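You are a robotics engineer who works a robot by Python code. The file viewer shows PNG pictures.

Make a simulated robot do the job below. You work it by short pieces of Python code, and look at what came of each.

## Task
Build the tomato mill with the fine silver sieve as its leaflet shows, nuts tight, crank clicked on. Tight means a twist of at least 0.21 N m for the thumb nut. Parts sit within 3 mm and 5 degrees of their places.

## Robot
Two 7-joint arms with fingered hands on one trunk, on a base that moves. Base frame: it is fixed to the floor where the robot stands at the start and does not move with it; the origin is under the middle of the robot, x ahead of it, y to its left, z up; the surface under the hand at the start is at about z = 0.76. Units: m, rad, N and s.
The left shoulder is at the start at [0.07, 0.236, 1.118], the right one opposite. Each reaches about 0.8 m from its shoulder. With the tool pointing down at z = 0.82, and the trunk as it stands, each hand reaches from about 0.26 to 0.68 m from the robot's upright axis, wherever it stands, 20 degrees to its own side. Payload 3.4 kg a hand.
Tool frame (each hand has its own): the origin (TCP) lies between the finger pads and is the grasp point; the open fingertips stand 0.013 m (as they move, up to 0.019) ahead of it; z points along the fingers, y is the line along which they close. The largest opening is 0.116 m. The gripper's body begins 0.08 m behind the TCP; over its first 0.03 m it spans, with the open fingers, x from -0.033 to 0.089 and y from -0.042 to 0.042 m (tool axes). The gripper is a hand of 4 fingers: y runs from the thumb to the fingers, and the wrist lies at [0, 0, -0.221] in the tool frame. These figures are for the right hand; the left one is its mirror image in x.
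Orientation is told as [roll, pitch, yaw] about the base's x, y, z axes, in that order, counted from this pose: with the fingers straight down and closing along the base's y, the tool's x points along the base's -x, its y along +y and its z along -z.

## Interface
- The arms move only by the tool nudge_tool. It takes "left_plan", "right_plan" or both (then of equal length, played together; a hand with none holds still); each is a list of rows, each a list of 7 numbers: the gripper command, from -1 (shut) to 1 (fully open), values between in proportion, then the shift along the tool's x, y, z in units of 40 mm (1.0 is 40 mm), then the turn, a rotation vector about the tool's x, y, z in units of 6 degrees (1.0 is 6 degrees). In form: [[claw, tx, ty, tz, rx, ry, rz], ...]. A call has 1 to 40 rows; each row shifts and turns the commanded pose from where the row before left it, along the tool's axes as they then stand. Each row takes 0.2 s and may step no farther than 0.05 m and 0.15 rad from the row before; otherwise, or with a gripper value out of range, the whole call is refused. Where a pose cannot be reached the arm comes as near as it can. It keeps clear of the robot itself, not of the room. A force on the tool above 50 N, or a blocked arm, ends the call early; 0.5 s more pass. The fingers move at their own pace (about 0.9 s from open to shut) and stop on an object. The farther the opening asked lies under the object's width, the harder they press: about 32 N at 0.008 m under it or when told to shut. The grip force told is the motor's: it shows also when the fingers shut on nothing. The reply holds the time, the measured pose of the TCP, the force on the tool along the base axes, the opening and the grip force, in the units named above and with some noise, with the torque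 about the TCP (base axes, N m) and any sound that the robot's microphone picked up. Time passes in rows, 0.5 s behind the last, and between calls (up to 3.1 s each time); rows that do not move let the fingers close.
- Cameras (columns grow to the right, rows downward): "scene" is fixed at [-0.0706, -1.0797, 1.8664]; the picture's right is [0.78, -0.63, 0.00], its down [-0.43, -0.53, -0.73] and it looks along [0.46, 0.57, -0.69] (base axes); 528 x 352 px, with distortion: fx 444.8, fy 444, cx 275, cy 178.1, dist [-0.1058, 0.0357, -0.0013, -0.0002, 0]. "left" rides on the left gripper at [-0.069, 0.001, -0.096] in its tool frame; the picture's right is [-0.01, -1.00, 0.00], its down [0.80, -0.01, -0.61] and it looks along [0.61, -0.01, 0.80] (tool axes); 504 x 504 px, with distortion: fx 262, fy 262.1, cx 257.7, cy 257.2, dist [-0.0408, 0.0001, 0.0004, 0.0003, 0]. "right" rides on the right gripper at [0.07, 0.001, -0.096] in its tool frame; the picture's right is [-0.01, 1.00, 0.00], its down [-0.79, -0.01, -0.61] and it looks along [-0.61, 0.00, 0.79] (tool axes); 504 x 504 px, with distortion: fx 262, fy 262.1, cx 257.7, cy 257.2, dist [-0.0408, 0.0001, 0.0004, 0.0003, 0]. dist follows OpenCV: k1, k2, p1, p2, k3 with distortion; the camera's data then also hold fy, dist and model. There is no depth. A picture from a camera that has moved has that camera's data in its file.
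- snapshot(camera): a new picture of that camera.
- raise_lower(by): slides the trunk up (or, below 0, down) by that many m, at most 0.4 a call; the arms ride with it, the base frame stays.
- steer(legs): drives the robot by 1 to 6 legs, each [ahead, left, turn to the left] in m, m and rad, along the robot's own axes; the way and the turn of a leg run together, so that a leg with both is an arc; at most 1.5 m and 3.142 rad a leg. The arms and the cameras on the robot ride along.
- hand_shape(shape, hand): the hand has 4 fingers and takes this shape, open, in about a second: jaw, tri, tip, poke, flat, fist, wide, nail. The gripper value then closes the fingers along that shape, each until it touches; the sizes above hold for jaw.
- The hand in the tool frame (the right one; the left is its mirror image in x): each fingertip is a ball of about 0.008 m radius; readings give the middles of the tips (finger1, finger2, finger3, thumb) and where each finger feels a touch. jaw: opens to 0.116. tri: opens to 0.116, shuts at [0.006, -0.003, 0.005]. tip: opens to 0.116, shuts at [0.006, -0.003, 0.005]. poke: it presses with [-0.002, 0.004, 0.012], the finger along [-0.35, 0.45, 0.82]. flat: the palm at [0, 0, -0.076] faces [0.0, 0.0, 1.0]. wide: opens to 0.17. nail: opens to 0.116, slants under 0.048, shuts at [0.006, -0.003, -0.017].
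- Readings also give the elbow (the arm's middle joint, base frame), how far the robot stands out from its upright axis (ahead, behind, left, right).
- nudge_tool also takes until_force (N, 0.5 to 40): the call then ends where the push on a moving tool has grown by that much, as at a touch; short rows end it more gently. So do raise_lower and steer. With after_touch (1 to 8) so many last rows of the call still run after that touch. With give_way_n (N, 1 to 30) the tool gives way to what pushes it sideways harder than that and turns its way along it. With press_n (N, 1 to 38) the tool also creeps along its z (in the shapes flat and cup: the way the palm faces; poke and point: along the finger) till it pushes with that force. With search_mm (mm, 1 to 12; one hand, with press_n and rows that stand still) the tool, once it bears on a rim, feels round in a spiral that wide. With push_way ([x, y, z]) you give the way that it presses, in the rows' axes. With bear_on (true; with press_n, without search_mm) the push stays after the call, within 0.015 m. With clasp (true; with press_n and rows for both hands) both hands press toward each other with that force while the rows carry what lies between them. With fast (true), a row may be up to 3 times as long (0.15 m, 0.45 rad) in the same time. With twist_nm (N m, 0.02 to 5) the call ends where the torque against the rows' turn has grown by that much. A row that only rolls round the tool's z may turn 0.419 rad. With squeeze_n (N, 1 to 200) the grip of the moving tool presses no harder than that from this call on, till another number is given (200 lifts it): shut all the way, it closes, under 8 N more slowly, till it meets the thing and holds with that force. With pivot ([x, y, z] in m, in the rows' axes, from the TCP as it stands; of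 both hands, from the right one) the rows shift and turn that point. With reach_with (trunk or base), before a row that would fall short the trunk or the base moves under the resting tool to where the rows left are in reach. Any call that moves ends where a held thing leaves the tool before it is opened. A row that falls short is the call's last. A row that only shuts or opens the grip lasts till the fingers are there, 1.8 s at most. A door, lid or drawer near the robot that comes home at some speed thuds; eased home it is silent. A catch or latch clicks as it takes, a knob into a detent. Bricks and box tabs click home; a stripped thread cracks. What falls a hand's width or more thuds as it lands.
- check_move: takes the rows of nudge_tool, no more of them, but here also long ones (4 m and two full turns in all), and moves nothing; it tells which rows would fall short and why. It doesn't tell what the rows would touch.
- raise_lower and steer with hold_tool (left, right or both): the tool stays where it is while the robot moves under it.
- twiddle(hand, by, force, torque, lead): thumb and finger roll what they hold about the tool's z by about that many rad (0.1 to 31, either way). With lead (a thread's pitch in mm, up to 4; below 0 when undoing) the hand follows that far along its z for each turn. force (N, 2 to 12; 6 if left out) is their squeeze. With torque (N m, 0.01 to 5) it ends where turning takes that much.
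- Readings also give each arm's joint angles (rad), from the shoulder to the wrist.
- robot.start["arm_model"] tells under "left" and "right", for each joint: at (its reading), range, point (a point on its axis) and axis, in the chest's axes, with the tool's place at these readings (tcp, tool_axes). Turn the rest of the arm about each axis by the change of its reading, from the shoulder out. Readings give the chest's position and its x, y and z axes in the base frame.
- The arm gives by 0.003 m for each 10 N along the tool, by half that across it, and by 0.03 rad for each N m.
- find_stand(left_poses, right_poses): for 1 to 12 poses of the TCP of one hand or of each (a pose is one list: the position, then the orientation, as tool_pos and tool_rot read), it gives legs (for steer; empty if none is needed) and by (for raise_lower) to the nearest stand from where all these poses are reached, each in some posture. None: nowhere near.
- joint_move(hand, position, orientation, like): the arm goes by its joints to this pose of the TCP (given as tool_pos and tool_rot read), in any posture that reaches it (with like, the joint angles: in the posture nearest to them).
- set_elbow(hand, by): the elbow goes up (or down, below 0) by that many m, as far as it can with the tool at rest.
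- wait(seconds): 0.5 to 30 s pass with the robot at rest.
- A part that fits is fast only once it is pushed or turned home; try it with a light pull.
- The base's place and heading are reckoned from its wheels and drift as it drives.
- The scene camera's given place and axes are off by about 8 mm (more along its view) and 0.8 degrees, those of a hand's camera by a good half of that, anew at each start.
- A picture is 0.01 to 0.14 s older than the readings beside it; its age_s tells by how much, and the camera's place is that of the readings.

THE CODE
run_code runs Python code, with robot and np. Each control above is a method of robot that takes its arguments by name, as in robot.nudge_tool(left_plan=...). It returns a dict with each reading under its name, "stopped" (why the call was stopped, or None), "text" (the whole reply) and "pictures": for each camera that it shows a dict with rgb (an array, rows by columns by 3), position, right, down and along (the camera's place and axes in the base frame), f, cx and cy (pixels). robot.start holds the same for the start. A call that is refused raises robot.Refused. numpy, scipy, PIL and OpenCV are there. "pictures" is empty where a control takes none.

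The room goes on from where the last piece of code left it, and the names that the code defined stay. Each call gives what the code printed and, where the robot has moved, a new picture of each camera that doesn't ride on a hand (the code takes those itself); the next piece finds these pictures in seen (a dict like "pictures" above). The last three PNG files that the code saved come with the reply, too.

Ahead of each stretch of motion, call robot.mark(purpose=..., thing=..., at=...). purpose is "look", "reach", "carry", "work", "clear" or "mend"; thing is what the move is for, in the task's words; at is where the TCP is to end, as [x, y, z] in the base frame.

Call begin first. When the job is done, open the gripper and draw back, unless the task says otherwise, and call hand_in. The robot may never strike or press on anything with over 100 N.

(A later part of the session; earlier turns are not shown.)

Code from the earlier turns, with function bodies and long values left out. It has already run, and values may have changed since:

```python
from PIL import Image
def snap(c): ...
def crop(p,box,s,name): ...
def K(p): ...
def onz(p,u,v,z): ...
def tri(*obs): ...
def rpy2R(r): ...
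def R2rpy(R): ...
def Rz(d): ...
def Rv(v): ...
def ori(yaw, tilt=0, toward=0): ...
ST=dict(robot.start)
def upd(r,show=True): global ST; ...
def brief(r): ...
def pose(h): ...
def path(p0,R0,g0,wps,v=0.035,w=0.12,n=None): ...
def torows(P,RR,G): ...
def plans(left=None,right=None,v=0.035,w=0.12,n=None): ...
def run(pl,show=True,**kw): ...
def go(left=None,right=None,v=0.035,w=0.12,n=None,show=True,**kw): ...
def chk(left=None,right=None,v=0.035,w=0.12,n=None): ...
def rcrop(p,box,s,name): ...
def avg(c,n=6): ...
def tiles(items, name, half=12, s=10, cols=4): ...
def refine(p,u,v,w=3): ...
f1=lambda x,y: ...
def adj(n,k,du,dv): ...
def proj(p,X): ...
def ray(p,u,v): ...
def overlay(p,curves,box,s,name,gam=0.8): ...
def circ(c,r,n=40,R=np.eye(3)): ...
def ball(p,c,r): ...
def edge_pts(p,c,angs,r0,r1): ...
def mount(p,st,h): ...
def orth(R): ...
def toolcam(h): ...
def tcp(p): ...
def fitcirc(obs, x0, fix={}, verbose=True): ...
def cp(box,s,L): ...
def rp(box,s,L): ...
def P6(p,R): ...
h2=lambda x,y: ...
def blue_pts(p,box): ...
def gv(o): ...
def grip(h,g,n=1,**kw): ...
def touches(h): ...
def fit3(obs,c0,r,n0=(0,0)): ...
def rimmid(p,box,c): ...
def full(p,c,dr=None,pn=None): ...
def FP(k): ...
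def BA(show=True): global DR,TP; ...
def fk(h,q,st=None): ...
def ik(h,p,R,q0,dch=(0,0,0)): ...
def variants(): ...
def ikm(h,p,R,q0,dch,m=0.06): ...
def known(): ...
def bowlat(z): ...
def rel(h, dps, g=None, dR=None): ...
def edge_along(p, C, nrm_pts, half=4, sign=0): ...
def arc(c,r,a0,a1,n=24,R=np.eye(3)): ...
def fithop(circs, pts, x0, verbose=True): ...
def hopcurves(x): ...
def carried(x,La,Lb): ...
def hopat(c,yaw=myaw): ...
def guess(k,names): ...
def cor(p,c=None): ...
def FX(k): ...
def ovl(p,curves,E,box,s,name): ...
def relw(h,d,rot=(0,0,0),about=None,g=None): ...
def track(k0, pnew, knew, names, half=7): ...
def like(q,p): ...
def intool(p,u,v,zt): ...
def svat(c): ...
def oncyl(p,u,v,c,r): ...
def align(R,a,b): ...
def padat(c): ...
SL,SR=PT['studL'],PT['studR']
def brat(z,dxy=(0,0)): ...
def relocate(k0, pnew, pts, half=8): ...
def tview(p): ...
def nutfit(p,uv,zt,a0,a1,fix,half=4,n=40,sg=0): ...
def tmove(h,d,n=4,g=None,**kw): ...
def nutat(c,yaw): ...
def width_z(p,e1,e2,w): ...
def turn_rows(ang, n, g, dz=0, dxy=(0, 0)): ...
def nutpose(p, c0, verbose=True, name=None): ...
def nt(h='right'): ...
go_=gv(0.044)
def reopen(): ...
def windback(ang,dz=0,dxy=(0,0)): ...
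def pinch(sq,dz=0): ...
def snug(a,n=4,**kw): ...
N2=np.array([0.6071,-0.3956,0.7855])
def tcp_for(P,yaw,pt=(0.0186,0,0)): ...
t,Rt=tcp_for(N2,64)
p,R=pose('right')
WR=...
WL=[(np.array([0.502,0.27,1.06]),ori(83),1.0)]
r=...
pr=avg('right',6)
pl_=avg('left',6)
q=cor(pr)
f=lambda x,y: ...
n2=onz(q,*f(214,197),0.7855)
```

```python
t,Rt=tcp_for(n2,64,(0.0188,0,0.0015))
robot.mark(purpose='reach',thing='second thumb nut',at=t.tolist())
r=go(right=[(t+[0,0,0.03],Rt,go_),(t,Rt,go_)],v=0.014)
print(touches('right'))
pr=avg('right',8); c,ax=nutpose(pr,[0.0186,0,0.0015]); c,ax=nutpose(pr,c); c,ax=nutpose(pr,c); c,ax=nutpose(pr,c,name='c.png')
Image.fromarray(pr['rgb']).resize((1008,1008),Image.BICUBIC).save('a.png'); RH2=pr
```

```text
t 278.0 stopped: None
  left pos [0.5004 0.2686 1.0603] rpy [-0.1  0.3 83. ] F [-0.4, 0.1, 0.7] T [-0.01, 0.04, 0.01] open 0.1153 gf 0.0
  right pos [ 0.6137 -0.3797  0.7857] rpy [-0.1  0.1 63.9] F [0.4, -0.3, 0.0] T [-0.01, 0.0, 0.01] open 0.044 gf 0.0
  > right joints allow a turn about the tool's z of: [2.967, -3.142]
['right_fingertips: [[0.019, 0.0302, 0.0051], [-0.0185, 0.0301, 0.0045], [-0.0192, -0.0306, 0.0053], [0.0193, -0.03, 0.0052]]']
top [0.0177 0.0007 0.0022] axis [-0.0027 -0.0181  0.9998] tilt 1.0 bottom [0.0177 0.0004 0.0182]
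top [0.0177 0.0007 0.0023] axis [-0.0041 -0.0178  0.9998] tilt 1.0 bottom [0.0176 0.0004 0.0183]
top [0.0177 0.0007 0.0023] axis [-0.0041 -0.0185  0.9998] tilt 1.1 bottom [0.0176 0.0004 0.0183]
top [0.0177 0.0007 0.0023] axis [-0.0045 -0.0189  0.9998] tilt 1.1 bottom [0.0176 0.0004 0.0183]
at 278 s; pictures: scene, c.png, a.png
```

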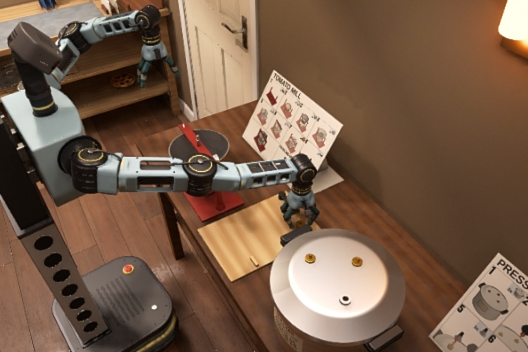

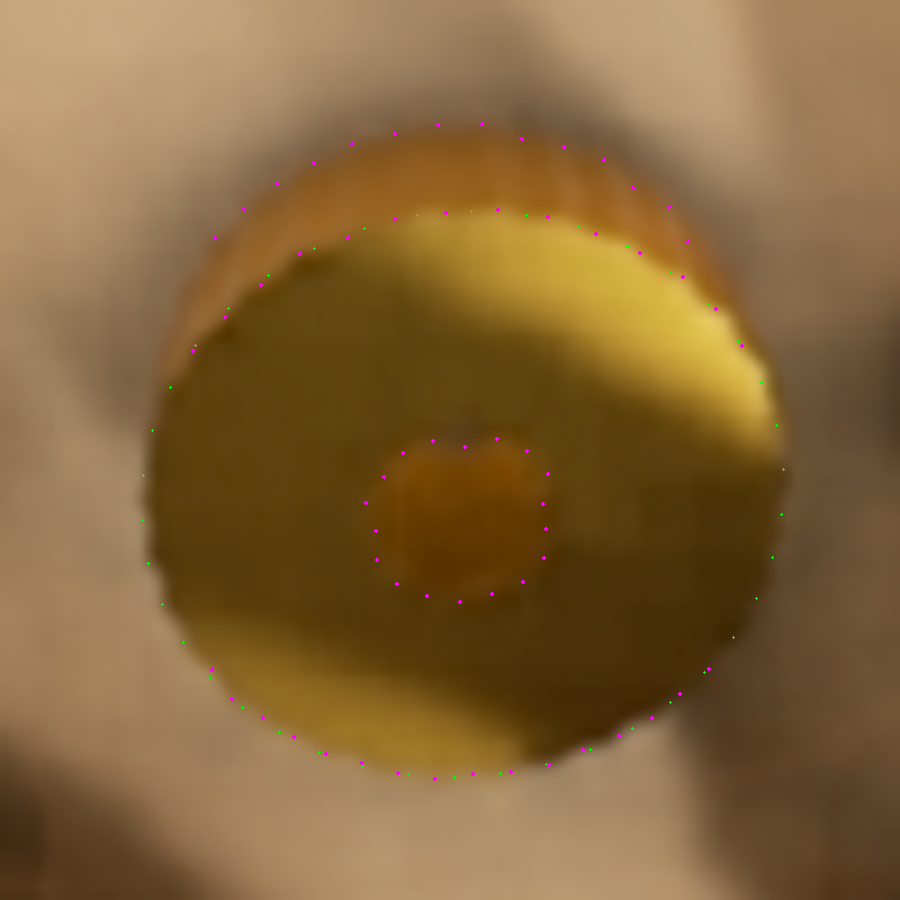

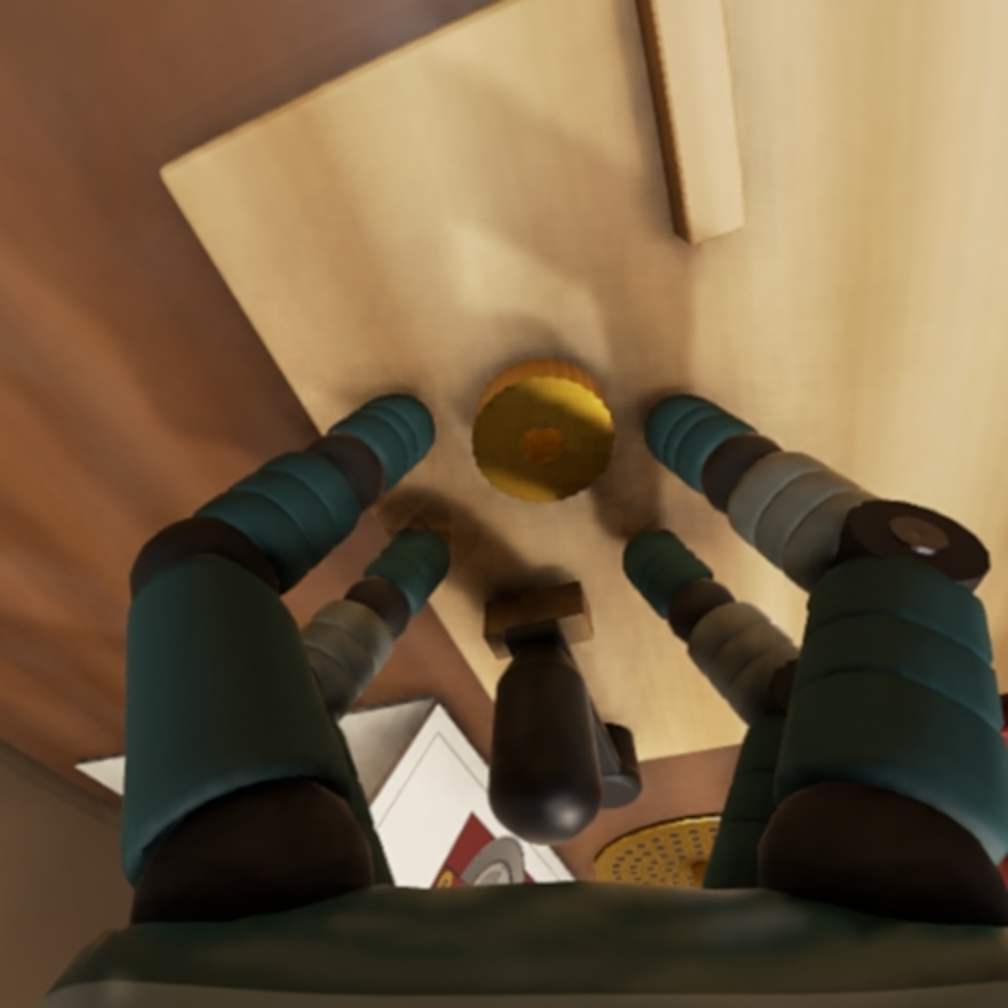

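```python
r=tmove('right',[-0.0009,0.0005,0.0019],2,show=False)
pr=avg('right',6); c,ax=nutpose(pr,[0.0186,0,0.001]); c,ax=nutpose(pr,c); c,ax=nutpose(pr,c); print(ST['right_contact_force'],touches('right'))
if abs(c[0]-0.0188)<0.0012 and c[2]<0.0016:
    pinch(18)
    pr=avg('right',6); c,ax=nutpose(pr,[0.0186,0,0.0005]); c,ax=nutpose(pr,c,name='c.png')
    print(ST['right_contact_force'])
crop(pr,(180,130,360,310),5,'a.png')
```

```text
top [ 0.0186 -0.0001  0.0006] axis [ 0.0106 -0.0154  0.9998] tilt 1.1 bottom [ 0.0188 -0.0004  0.0166]
top [ 0.0186 -0.0001  0.0006] axis [ 0.01   -0.0154  0.9998] tilt 1.1 bottom [ 0.0188 -0.0003  0.0166]
top [ 0.0187 -0.0001  0.0005] axis [ 0.011  -0.016   0.9998] tilt 1.1 bottom [ 0.0188 -0.0004  0.0165]
[0.4, 0.5, -0.6] ['right_fingertips: [[0.019, 0.0302, 0.0051], [-0.0185, 0.0301, 0.0045], [-0.0192, -0.0306, 0.0053], [0.0193, -0.03, 0.0052]]']
gf 18.2 ['right_fingertips: [[0.019, 0.0184, 0.0036], [-0.0192, 0.0066, 0.0041], [-0.0194, -0.0032, 0.0043], [0.019, -0.0205, 0.0046]]', 'right_touch: [[0.0175, 0.0132, 0.0039], -, -, [0.0179, -0.0157, 0.0047]]']
top [0.0185 0.     0.0007] axis [0.0058 0.002  1.    ] tilt 0.4 bottom [0.0186 0.     0.0167]
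top [0.0185 0.     0.0008] axis [0.0027 0.0017 1.    ] tilt 0.2 bottom [0.0185 0.     0.0168]
[-0.7, -0.2, 0.5]
at 281 s; pictures: scene, c.png, a.png
```

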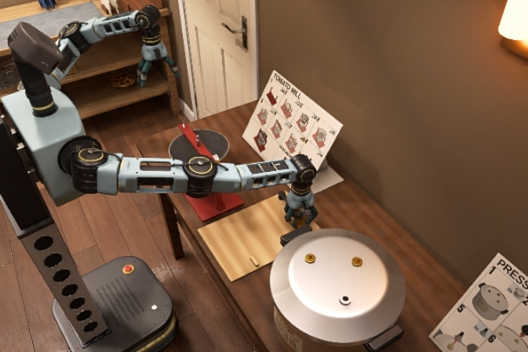

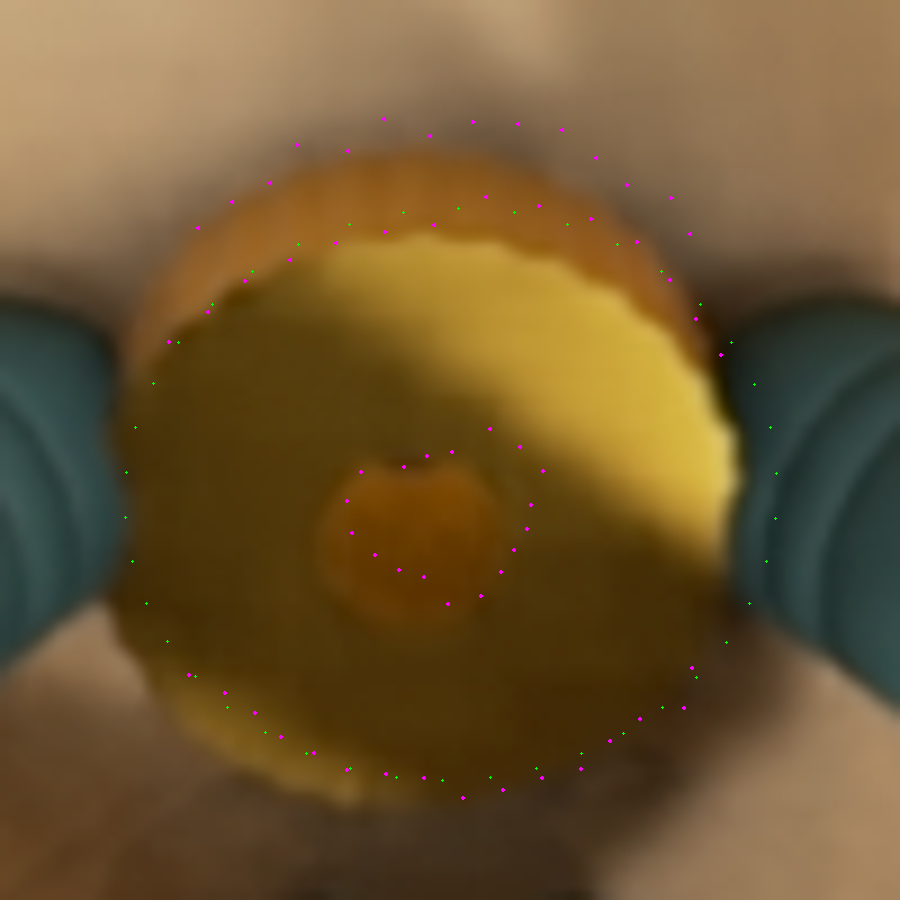

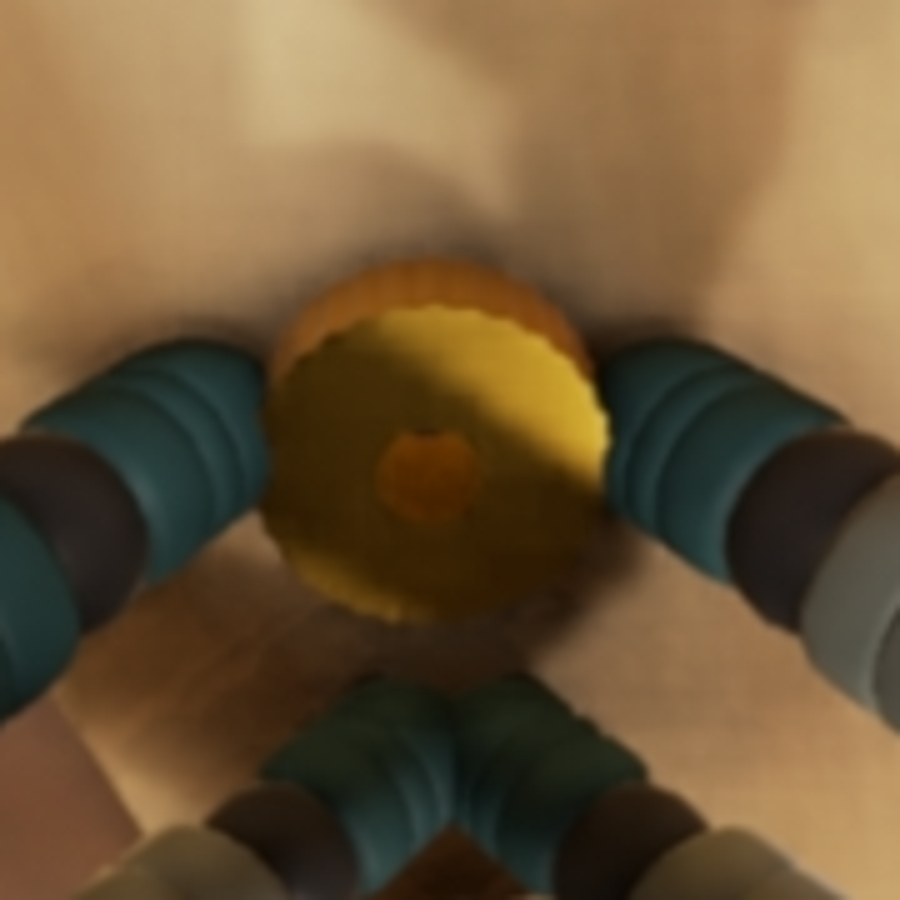

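```python
c0=intool(pr,265.5,225,0.0); c,ax=nutpose(pr,c0); c,ax=nutpose(pr,c)
p,R=pose('right')
YL=318
t,Rt=tcp_for([SL[0],SL[1],1.019],YL,(c[0],c[1],0))
robot.mark(purpose='carry',thing='second thumb nut',at=t.tolist())
WR=[(p+[0,0,0.03],R,-1),(p+[-0.002,0,0.075],R,-1),(np.array([0.59,-0.31,0.97]),ori(125),-1),(np.array([0.55,-0.17,1.045]),ori(195),-1),(np.array([0.515,-0.02,1.055]),ori(265),-1),(t+[0.003,-0.01,0.02],ori(YL-8),-1),(t,Rt,-1)]
r=chk(right=WR,v=0.03,w=0.145)
print(SL,t)
```

```text
top [ 0.0175 -0.0017 -0.0001] axis [-0.0021 -0.0046  1.    ] tilt 0.3 bottom [ 0.0175 -0.0017  0.0159]
top [ 0.0175 -0.0017 -0.0001] axis [-0.0007 -0.0057  1.    ] tilt 0.3 bottom [ 0.0175 -0.0018  0.0159]
Traceback (most recent call last):
  File "code116", line 7, in <module>
    r=chk(right=WR,v=0.03,w=0.145)
  File "code4", line 61, in chk
    pl=plans(left,right,v,w,n); r=robot.check_move(**pl); print(len(list(pl.values())[0]),'rows:',r['text'] if isinstance(r,dict) else r); return r
                                  ~~~~~~~~~~~~~~~~^^^^^^
Refused: the rows must be a list of 1 to 40 entries
at 281 s; pictures: none, as the robot has not moved
```

```python
r=chk(right=WR,n=40)
print(SL,t)
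```

```text
40 rows: every row is in reach
right fingertips at the last pose, as now bent (base frame): [[0.491, 0.101, 1.014], [0.512, 0.067, 1.014], [0.505, 0.06, 1.014], [0.465, 0.072, 1.014]]
[0.4811 0.0851 0.9668] [0.4953 0.0746 1.019 ]
at 281 s; pictures: scene
```

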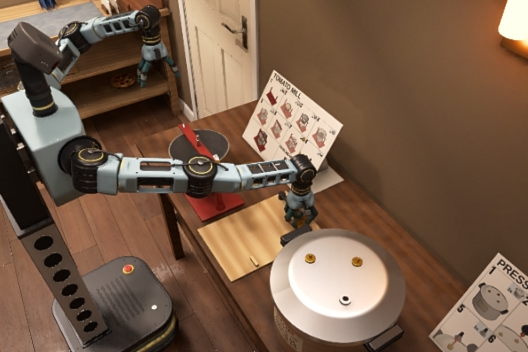

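```python
robot.mark(purpose='carry',thing='second thumb nut',at=t.tolist())
r=go(right=WR,v=0.03,w=0.145,n=40); print(touches('right'))
pr=avg('right',8); pl_=avg('left',8)
c,ax=nutpose(pr,c); c,ax=nutpose(pr,c,name='c.png')
crop(pr,(200,110,340,250),7,'a.png'); crop(pl_,(200,290,320,410),8,'b.png')
```

```text
t 290.5 stopped: None
  left pos [0.5001 0.2696 1.0602] rpy [-0.1  0.3 83. ] F [0.6, -0.3, 0.5] T [0.01, -0.03, 0.0] open 0.1153 gf 0.1
  right pos [0.4941 0.0761 1.0181] rpy [ -0.2   0.2 -41.9] F [0.1, 0.3, -0.6] T [0.0, 0.01, 0.02] open 0.0181 gf 7.7
  > right joints allow a turn about the tool's z of: [6.283, -0.175]
['right_fingertips: [[0.0194, 0.0188, 0.0043], [-0.0195, 0.0061, 0.0044], [-0.0189, -0.0046, 0.0039], [0.019, -0.0205, 0.0046]]', 'right_touch: [[0.0168, 0.0125, 0.0048], -, -, [0.018, -0.0156, 0.0045]]']
top [ 0.0159 -0.0015  0.001 ] axis [ 0.0275 -0.0044  0.9996] tilt 1.6 bottom [ 0.0163 -0.0015  0.017 ]
top [ 0.0159 -0.0015  0.001 ] axis [ 0.0265 -0.0048  0.9996] tilt 1.5 bottom [ 0.0163 -0.0016  0.017 ]
at 291 s; pictures: scene, c.png, a.png, b.png
```

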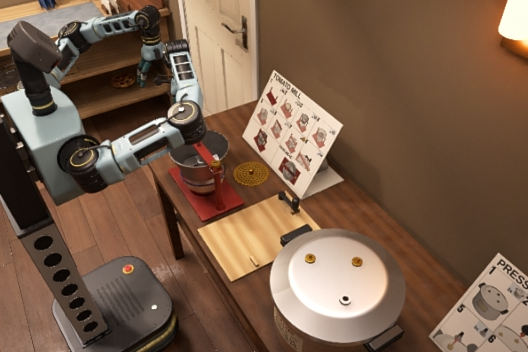

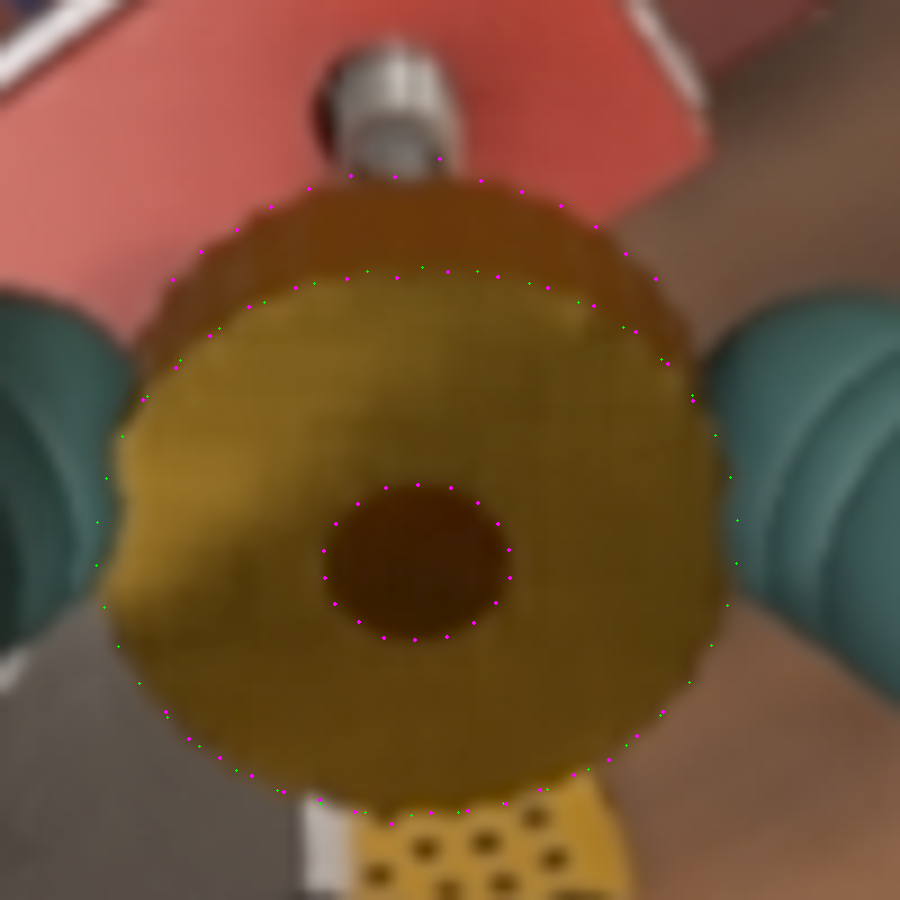

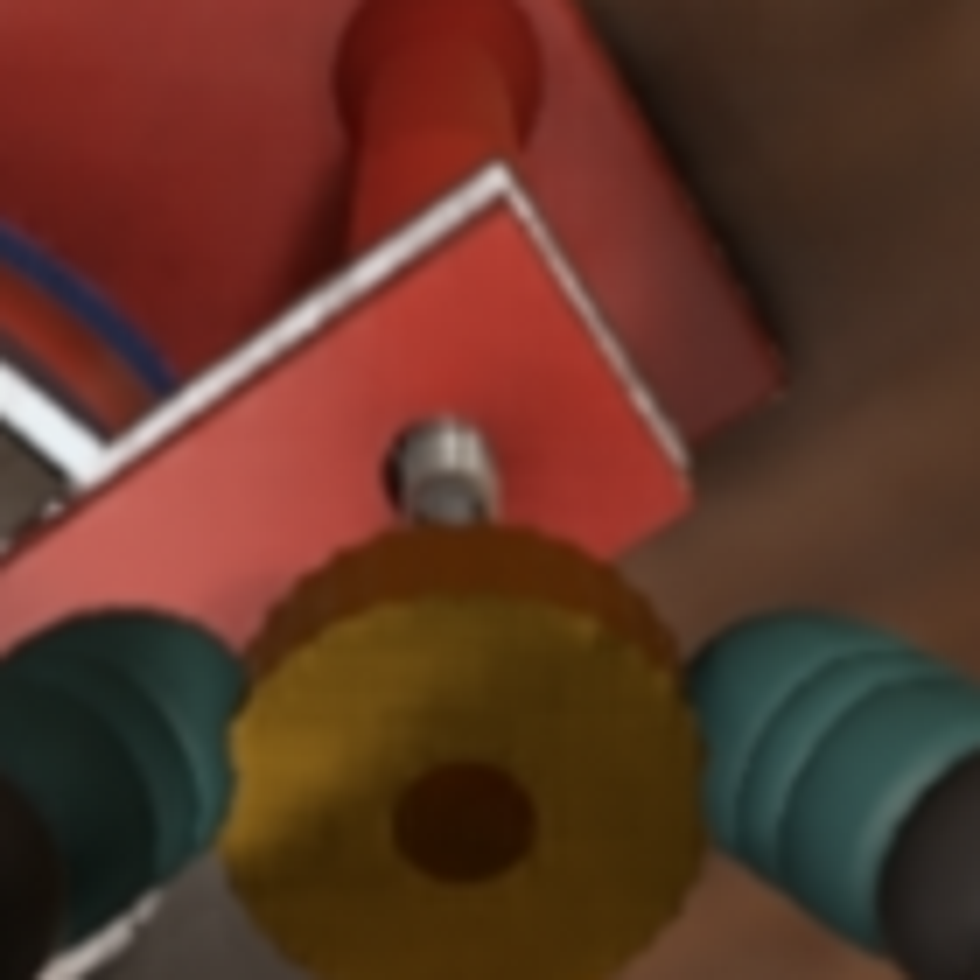

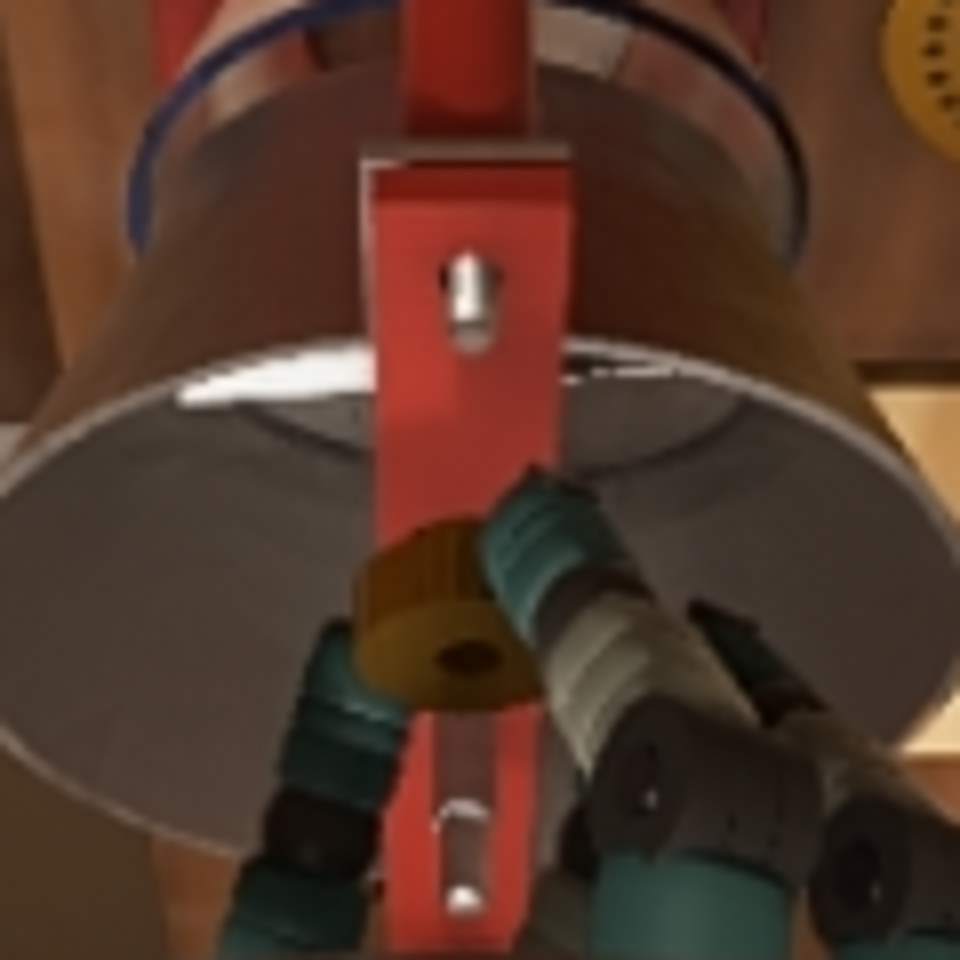

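```python
f=lambda x,y:(200+x/7-0.5,110+y/7-0.5)
zb=width_z(pr,[f(10,565),f(503,205)],f(655,535),0.0305); print('bridge zt',zb)
for zt in (0.049,0.051,0.053): print(zt,intool(pr,220+398/9-.5,165+150/9-.5,zt))
print('stud foot',intool(pr,*f(447,460),zb), 'nut bottom',c+ax*0.016)
ql=cor(pl_); fl=lambda x,y:(200+x/8-.5,290+y/8-.5)
print('left cam: stud',onz(ql,*fl(473,335),0.9668),'nut top',onz(ql,*fl(470,655),1.0175),'tcp',tcp(pr)[0])
```

```text
bridge zt 0.059500000000000004
0.049 [ 0.0175 -0.0017  0.049 ]
0.051 [ 0.0167 -0.0017  0.051 ]
0.053 [ 0.0159 -0.0016  0.053 ]
stud foot [ 0.0171 -0.0018  0.0595] nut bottom [ 0.0163 -0.0016  0.017 ]
left cam: stud [0.4822 0.0827 0.9668] nut top [0.4815 0.0835 1.0175] tcp [0.4946 0.0751 1.0189]
at 291 s; pictures: none, as the robot has not moved
```

```python
robot.mark(purpose='carry',thing='second thumb nut',at=[0.494,0.076,0.975])
z0=pose('right')[0][2]
dz=[.002,.004,.005,.005,.005,.004,.003,.002]+[.001]*15
r=run({'right_plan':[[-1,0,0,d/0.04,0,0,0] for d in dz]},until_force=3)
print(z0-pose('right')[0][2],touches('right'))
pr=avg('right',6); pl_=avg('left',6)
crop(pr,(200,150,340,290),7,'a.png'); crop(pl_,(220,295,300,375),12,'b.png')
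c,ax=nutpose(pr,c);c,ax=nutpose(pr,c,name='c.png')
```

```text
t 295.8 stopped: stopped in row 23 (right hand): the force on the tool changed by as much as was asked; the commanded pose now lies on the row's line, as far along as the tool got
  left pos [0.5    0.2697 1.0601] rpy [-0.1  0.3 83. ] F [0.2, 0.5, -0.7] T [-0.03, 0.0, -0.02] open 0.1153 gf 0.1
  right pos [0.4922 0.0757 0.9757] rpy [ -0.2   0.2 -41.9] F [-1.5, 0.0, 0.6] T [0.04, 0.05, -0.01] open 0.018 gf 12.9
  > right joints allow a turn about the tool's z of: [6.283, -0.175]
  > stopped in row 23 (right hand): the force on the tool changed by as much as was asked; the commanded pose now lies on the row's line, as far along as the tool got
0.04239999999999999 ['right_fingertips: [[0.0188, 0.018, 0.0041], [-0.0184, 0.0054, 0.0039], [-0.0192, -0.0038, 0.0042], [0.019, -0.0205, 0.0046]]', 'right_touch: [[0.0166, 0.0133, 0.0039], -, -, [0.017, -0.0162, 0.0035]]']
top [ 0.0152 -0.0012  0.0005] axis [-0.0119 -0.0015  0.9999] tilt 0.7 bottom [ 0.015  -0.0012  0.0165]
top [ 0.0153 -0.0012  0.0005] axis [-0.0111 -0.0011  0.9999] tilt 0.6 bottom [ 0.0151 -0.0012  0.0165]
at 296 s; pictures: scene, a.png, b.png, c.png
```

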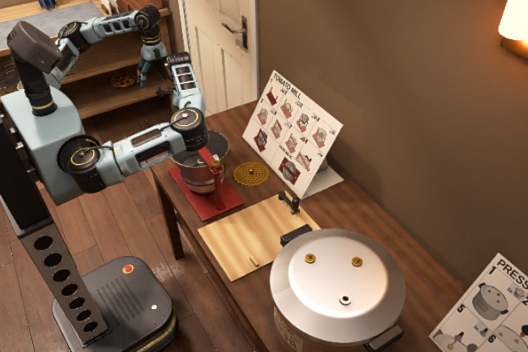

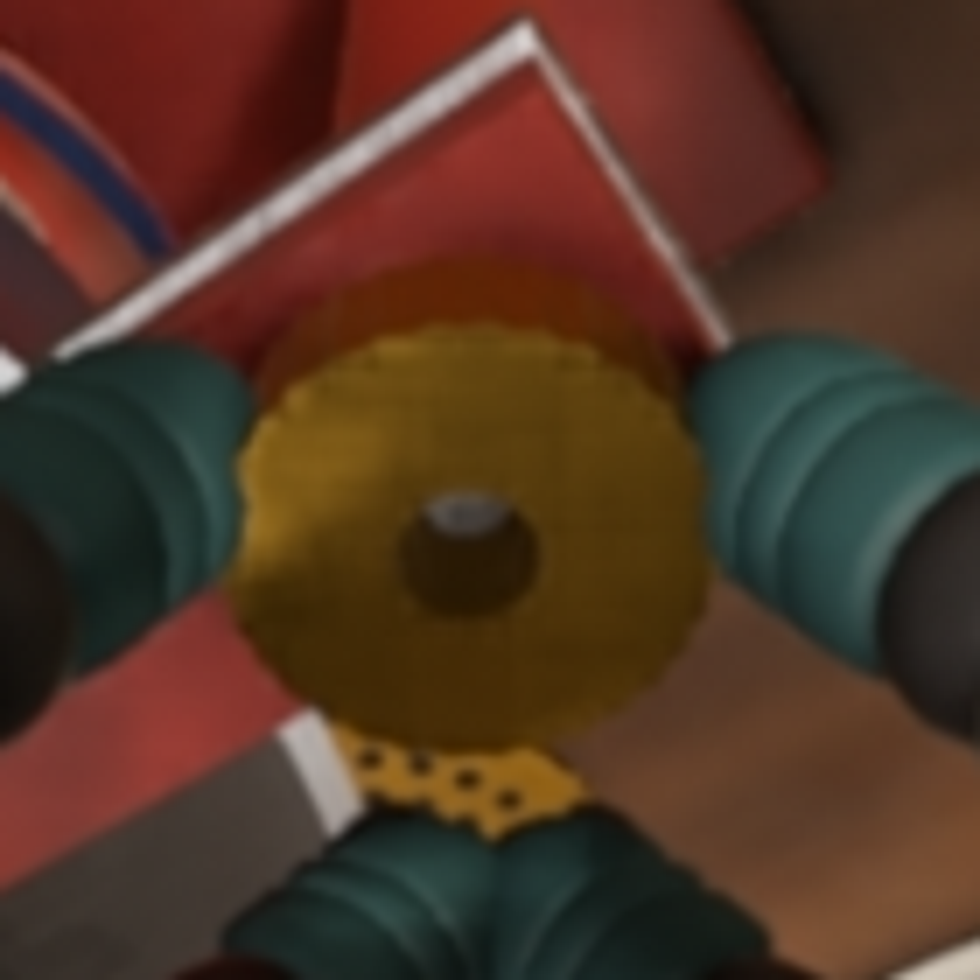

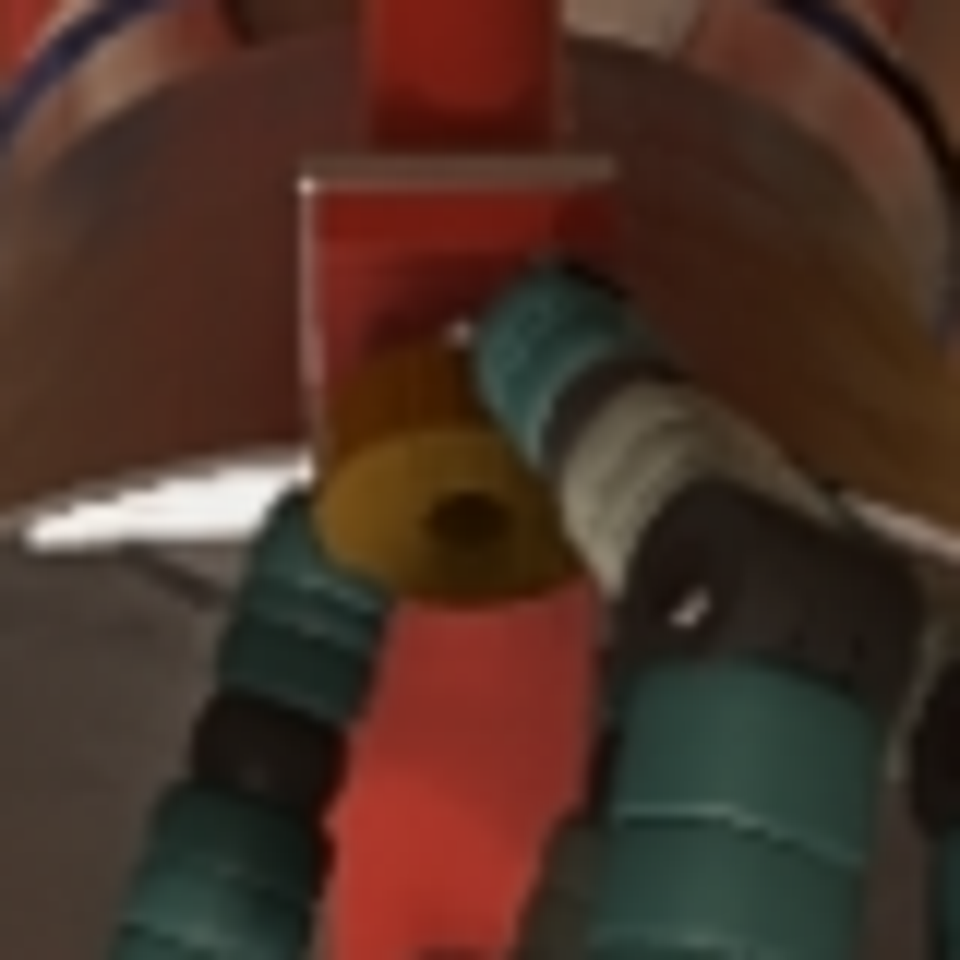

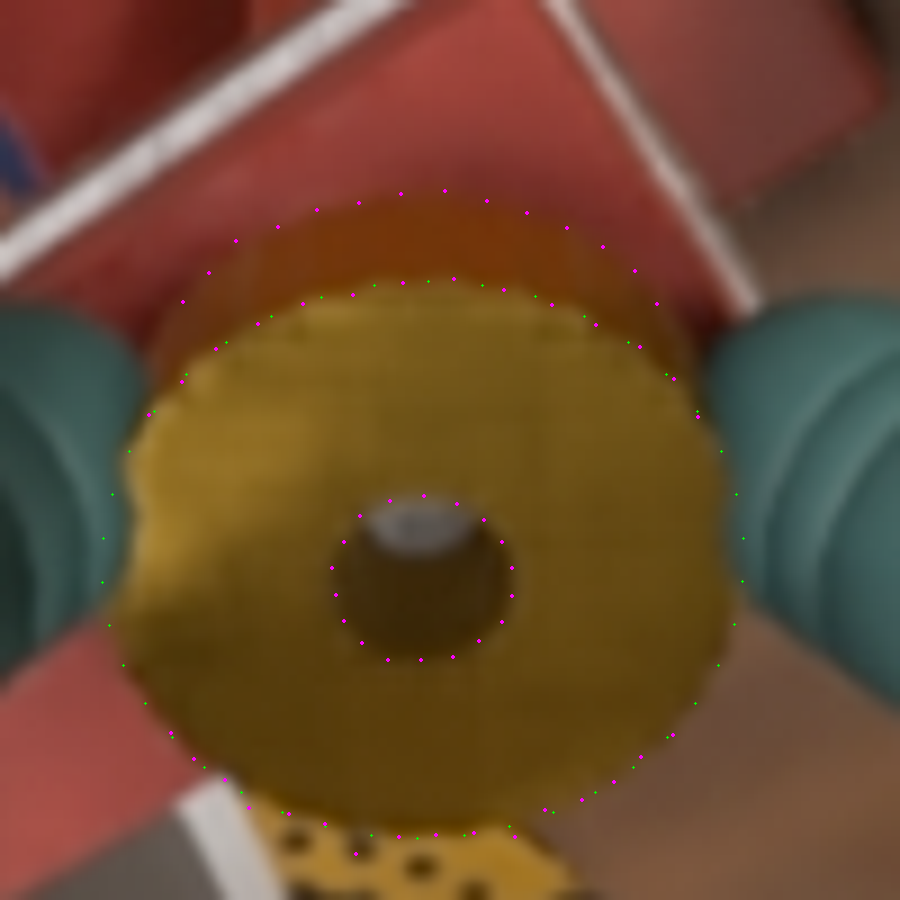

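```python
robot.mark(purpose='work',thing='second thumb nut',at=[0.497,0.085,0.974])
NP=np.array([0.0153,-0.0012,0.005])
r=run({'right_plan':turn_rows(5.72,40,-1)},pivot=NP.tolist(),press_n=2,twist_nm=0.2)
print('nut torque',nt(),touches('right'))
pr=avg('right',6); pl_=avg('left',6)
crop(pr,(200,150,340,290),7,'a.png'); crop(pl_,(220,295,300,375),12,'b.png')
c,ax=nutpose(pr,c);c,ax=nutpose(pr,c,name='c.png')
```

```text
t 304.4 stopped: None
  left pos [0.5016 0.2711 1.0601] rpy [-0.1  0.3 83. ] F [-0.2, -0.5, -0.4] T [-0.01, -0.04, -0.01] open 0.1153 gf 0.1
  right pos [0.4956 0.0841 0.9747] rpy [-0.2  0.3 -9.6] F [-3.4, 1.6, 0.2] T [0.01, 0.03, 0.03] open 0.0178 gf 18.3
  > right joints allow a turn about the tool's z of: [0.524, -5.934]
nut torque 0.05 ['right_fingertips: [[0.0188, 0.018, 0.0041], [-0.0184, 0.0054, 0.0039], [-0.0192, -0.0038, 0.0042], [0.0185, -0.02, 0.0034]]', 'right_touch: [[0.0169, 0.0128, 0.003], -, -, [0.0181, -0.0148, 0.0035]]']
top [ 0.0144 -0.0013 -0.0005] axis [-0.0049  0.0049  1.    ] tilt 0.4 bottom [ 0.0144 -0.0012  0.0155]
top [ 0.0145 -0.0013 -0.0006] axis [-0.0035  0.0047  1.    ] tilt 0.3 bottom [ 0.0144 -0.0012  0.0154]
at 304 s; pictures: scene, a.png, b.png, c.png
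```

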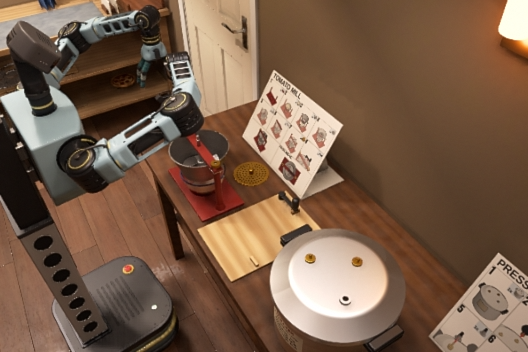

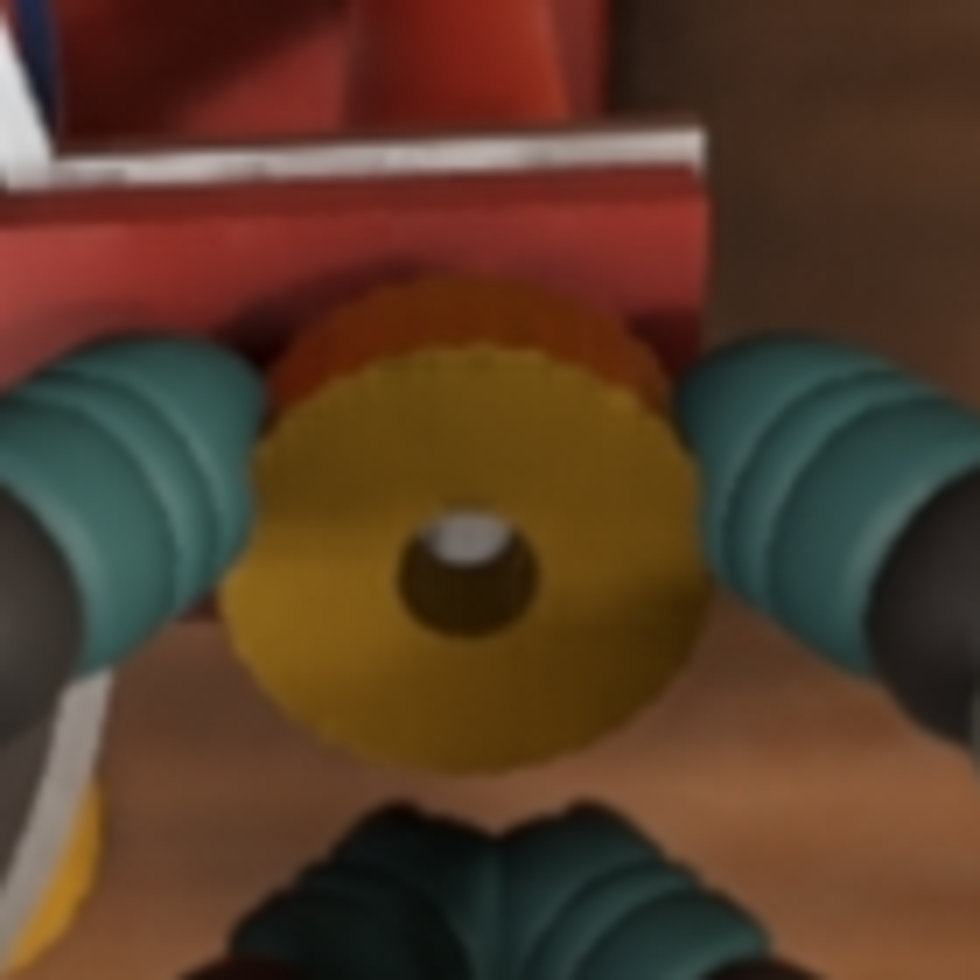

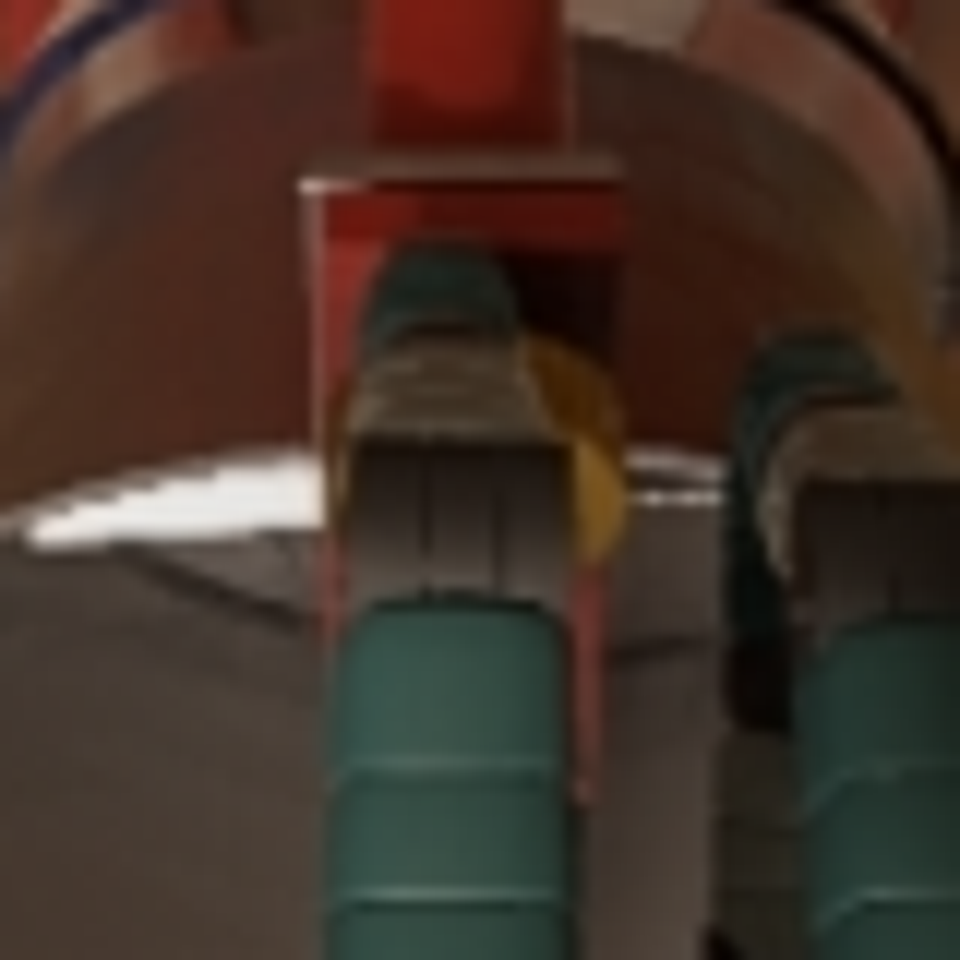

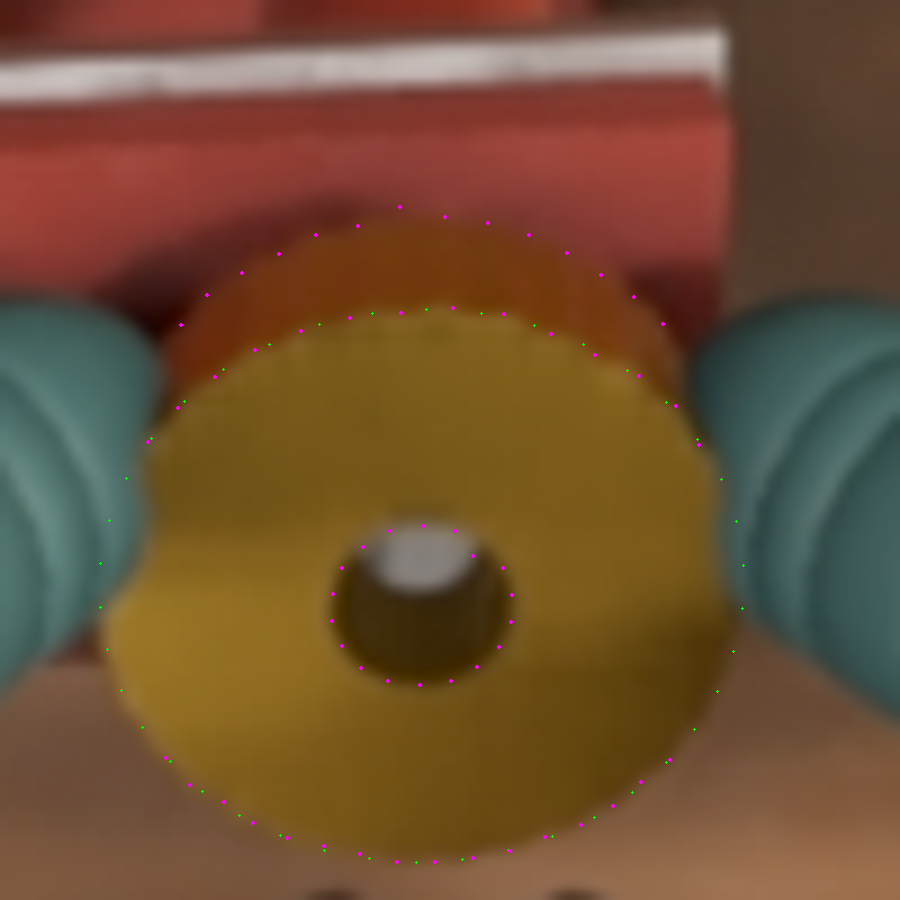

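```python
robot.mark(purpose='work',thing='second thumb nut',at=[0.497,0.085,0.971])
NPn=np.array([0.0188,0.0,0.005])
def nutnow(c0):
    p=avg('right',6); c=c0
    for i in range(3): c,ax=nutpose(p,c,verbose=False)
    print('nut',c,'tilt',np.degrees(np.arccos(ax[2])).round(1)); return c,p
def cycle(c,ang=5.72,sq=20,tw=0.2):
    global NP
    reopen(); c,_=nutnow(c); NP=NPn.copy()
    r=windback(ang,dz=c[2]-0.0,dxy=c[:2]-NPn[:2])
    c,p=nutnow([0.0188,0,0.0])
    if not(abs(c[0]-0.0188)<0.0016 and abs(c[1])<0.002 and abs(c[2])<0.002): print('off centre'); return c,False
    NP=np.array([c[0],c[1]*0.5,0.005]); pinch(sq)
    r=run({'right_plan':turn_rows(ang,40,-1,dz=0.00113)},pivot=NP.tolist(),twist_nm=tw)
    print('nut torque',nt(),touches('right')); c,p=nutnow(c)
    return c,r['stopped'] is None
ims=[]
for i in range(3):
    c,ok=cycle(c)
    pr=avg('right',4); ims.append(Image.fromarray(pr['rgb']).crop((215,165,325,275)).resize((495,495),Image.BICUBIC))
    if not ok: break
W=Image.new('RGB',(495*len(ims),495))
for i,m in enumerate(ims): W.paste(m,(495*i,0))
W.save('a.png')
```

```text
nut [ 0.0151 -0.0012 -0.001 ] tilt 0.4
t 310.9 stopped: None
  left pos [0.5009 0.2698 1.0593] rpy [-0.1  0.3 83. ] F [0.4, -0.3, 0.0] T [0.01, -0.01, 0.02] open 0.1153 gf 0.0
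  right pos [0.4946 0.0712 0.9738] rpy [ -0.3  -0.3 -41.5] F [0.1, 0.6, 0.2] T [-0.01, -0.02, 0.0] open 0.0438 gf 0.0
  > right joints allow a turn about the tool's z of: [5.76, -0.175]
nut [ 0.0191  0.0005 -0.0003] tilt 0.3
gf 9.1 ['right_fingertips: [[0.0193, 0.021, 0.004], [-0.0187, 0.0052, 0.0039], [-0.0195, -0.0055, 0.0039], [0.0186, -0.0197, 0.0041]]', 'right_touch: [[0.0189, 0.0151, 0.0041], -, -, [0.0202, -0.0147, 0.0038]]']
t 322.4 stopped: None
  left pos [0.5012 0.2712 1.0605] rpy [-0.1  0.3 83. ] F [-0.6, 0.8, 0.4] T [0.0, 0.0, 0.01] open 0.1153 gf 0.0
  right pos [0.5019 0.0804 0.9744] rpy [ 0.2 -0.3 -9.6] F [5.0, -0.5, 0.5] T [-0.01, -0.08, 0.02] open 0.0163 gf 19.9
  > right joints allow a turn about the tool's z of: [0.175, -5.934]
nut torque 0.028 ['right_fingertips: [[0.0188, 0.019, 0.0041], [-0.0187, 0.0052, 0.0039], [-0.0194, -0.005, 0.0045], [0.0184, -0.0194, 0.0042]]', 'right_touch: [[0.0194, 0.0149, 0.004], -, -, [0.0198, -0.0142, 0.0043]]']
nut [0.0216 0.0003 0.0003] tilt 0.2
nut [0.0207 0.0006 0.0008] tilt 0.3
t 328.7 stopped: None
  left pos [0.5001 0.2707 1.0586] rpy [-0.1  0.3 83. ] F [1.6, 0.1, 0.2] T [0.0, -0.02, 0.02] open 0.1153 gf 0.2
  right pos [0.4936 0.073  0.9747] rpy [ -0.2  -0.1 -41.4] F [0.1, -0.1, -0.3] T [0.01, 0.01, -0.02] open 0.044 gf 0.0
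  > right joints allow a turn about the tool's z of: [5.76, -0.175]
nut [0.0177 0.0004 0.0006] tilt 0.5
gf 14.2 ['right_fingertips: [[0.019, 0.0204, 0.0044], [-0.0195, 0.0047, 0.0042], [-0.0195, -0.005, 0.0041], [0.0169, -0.0203, 0.0043]]', 'right_touch: [[0.0172, 0.015, 0.0048], -, -, [0.0174, -0.0142, 0.004]]']
t 340.7 stopped: None
  left pos [0.4999 0.271  1.0587] rpy [-0.1  0.3 83. ] F [0.0, 0.1, 0.3] T [0.0, 0.02, 0.0] open 0.1153 gf 0.0
  right pos [0.4966 0.0825 0.9745] rpy [-0.3  0.  -8.8] F [-4.8, 0.7, -0.3] T [-0.03, -0.01, 0.03] open 0.0167 gf 20.2
  > right joints allow a turn about the tool's z of: [0.524, -5.934]
nut torque 0.028 ['right_fingertips: [[0.0184, 0.0188, 0.0041], [-0.0189, 0.0047, 0.0029], [-0.0195, -0.005, 0.0041], [0.0193, -0.0199, 0.0032]]', 'right_touch: [[0.0165, 0.0139, 0.0034], -, -, [0.017, -0.0148, 0.0037]]']
nut [ 0.0161 -0.0002  0.001 ] tilt 0.4
nut [ 0.0166 -0.0004  0.0007] tilt 0.2
t 347.6 stopped: None
  left pos [0.5001 0.2708 1.0586] rpy [-0.1  0.3 83. ] F [-0.1, -0.6, 0.6] T [-0.04, -0.02, -0.01] open 0.1153 gf 0.0
  right pos [0.4966 0.072  0.9755] rpy [  0.1   0.2 -41.4] F [1.2, 0.3, 0.0] T [-0.02, 0.03, -0.03] open 0.0444 gf 0.1
  > right joints allow a turn about the tool's z of: [5.76, -0.175]
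nut [0.0193 0.0006 0.003 ] tilt 1.0
off centre
at 348 s; pictures: scene, a.png
```

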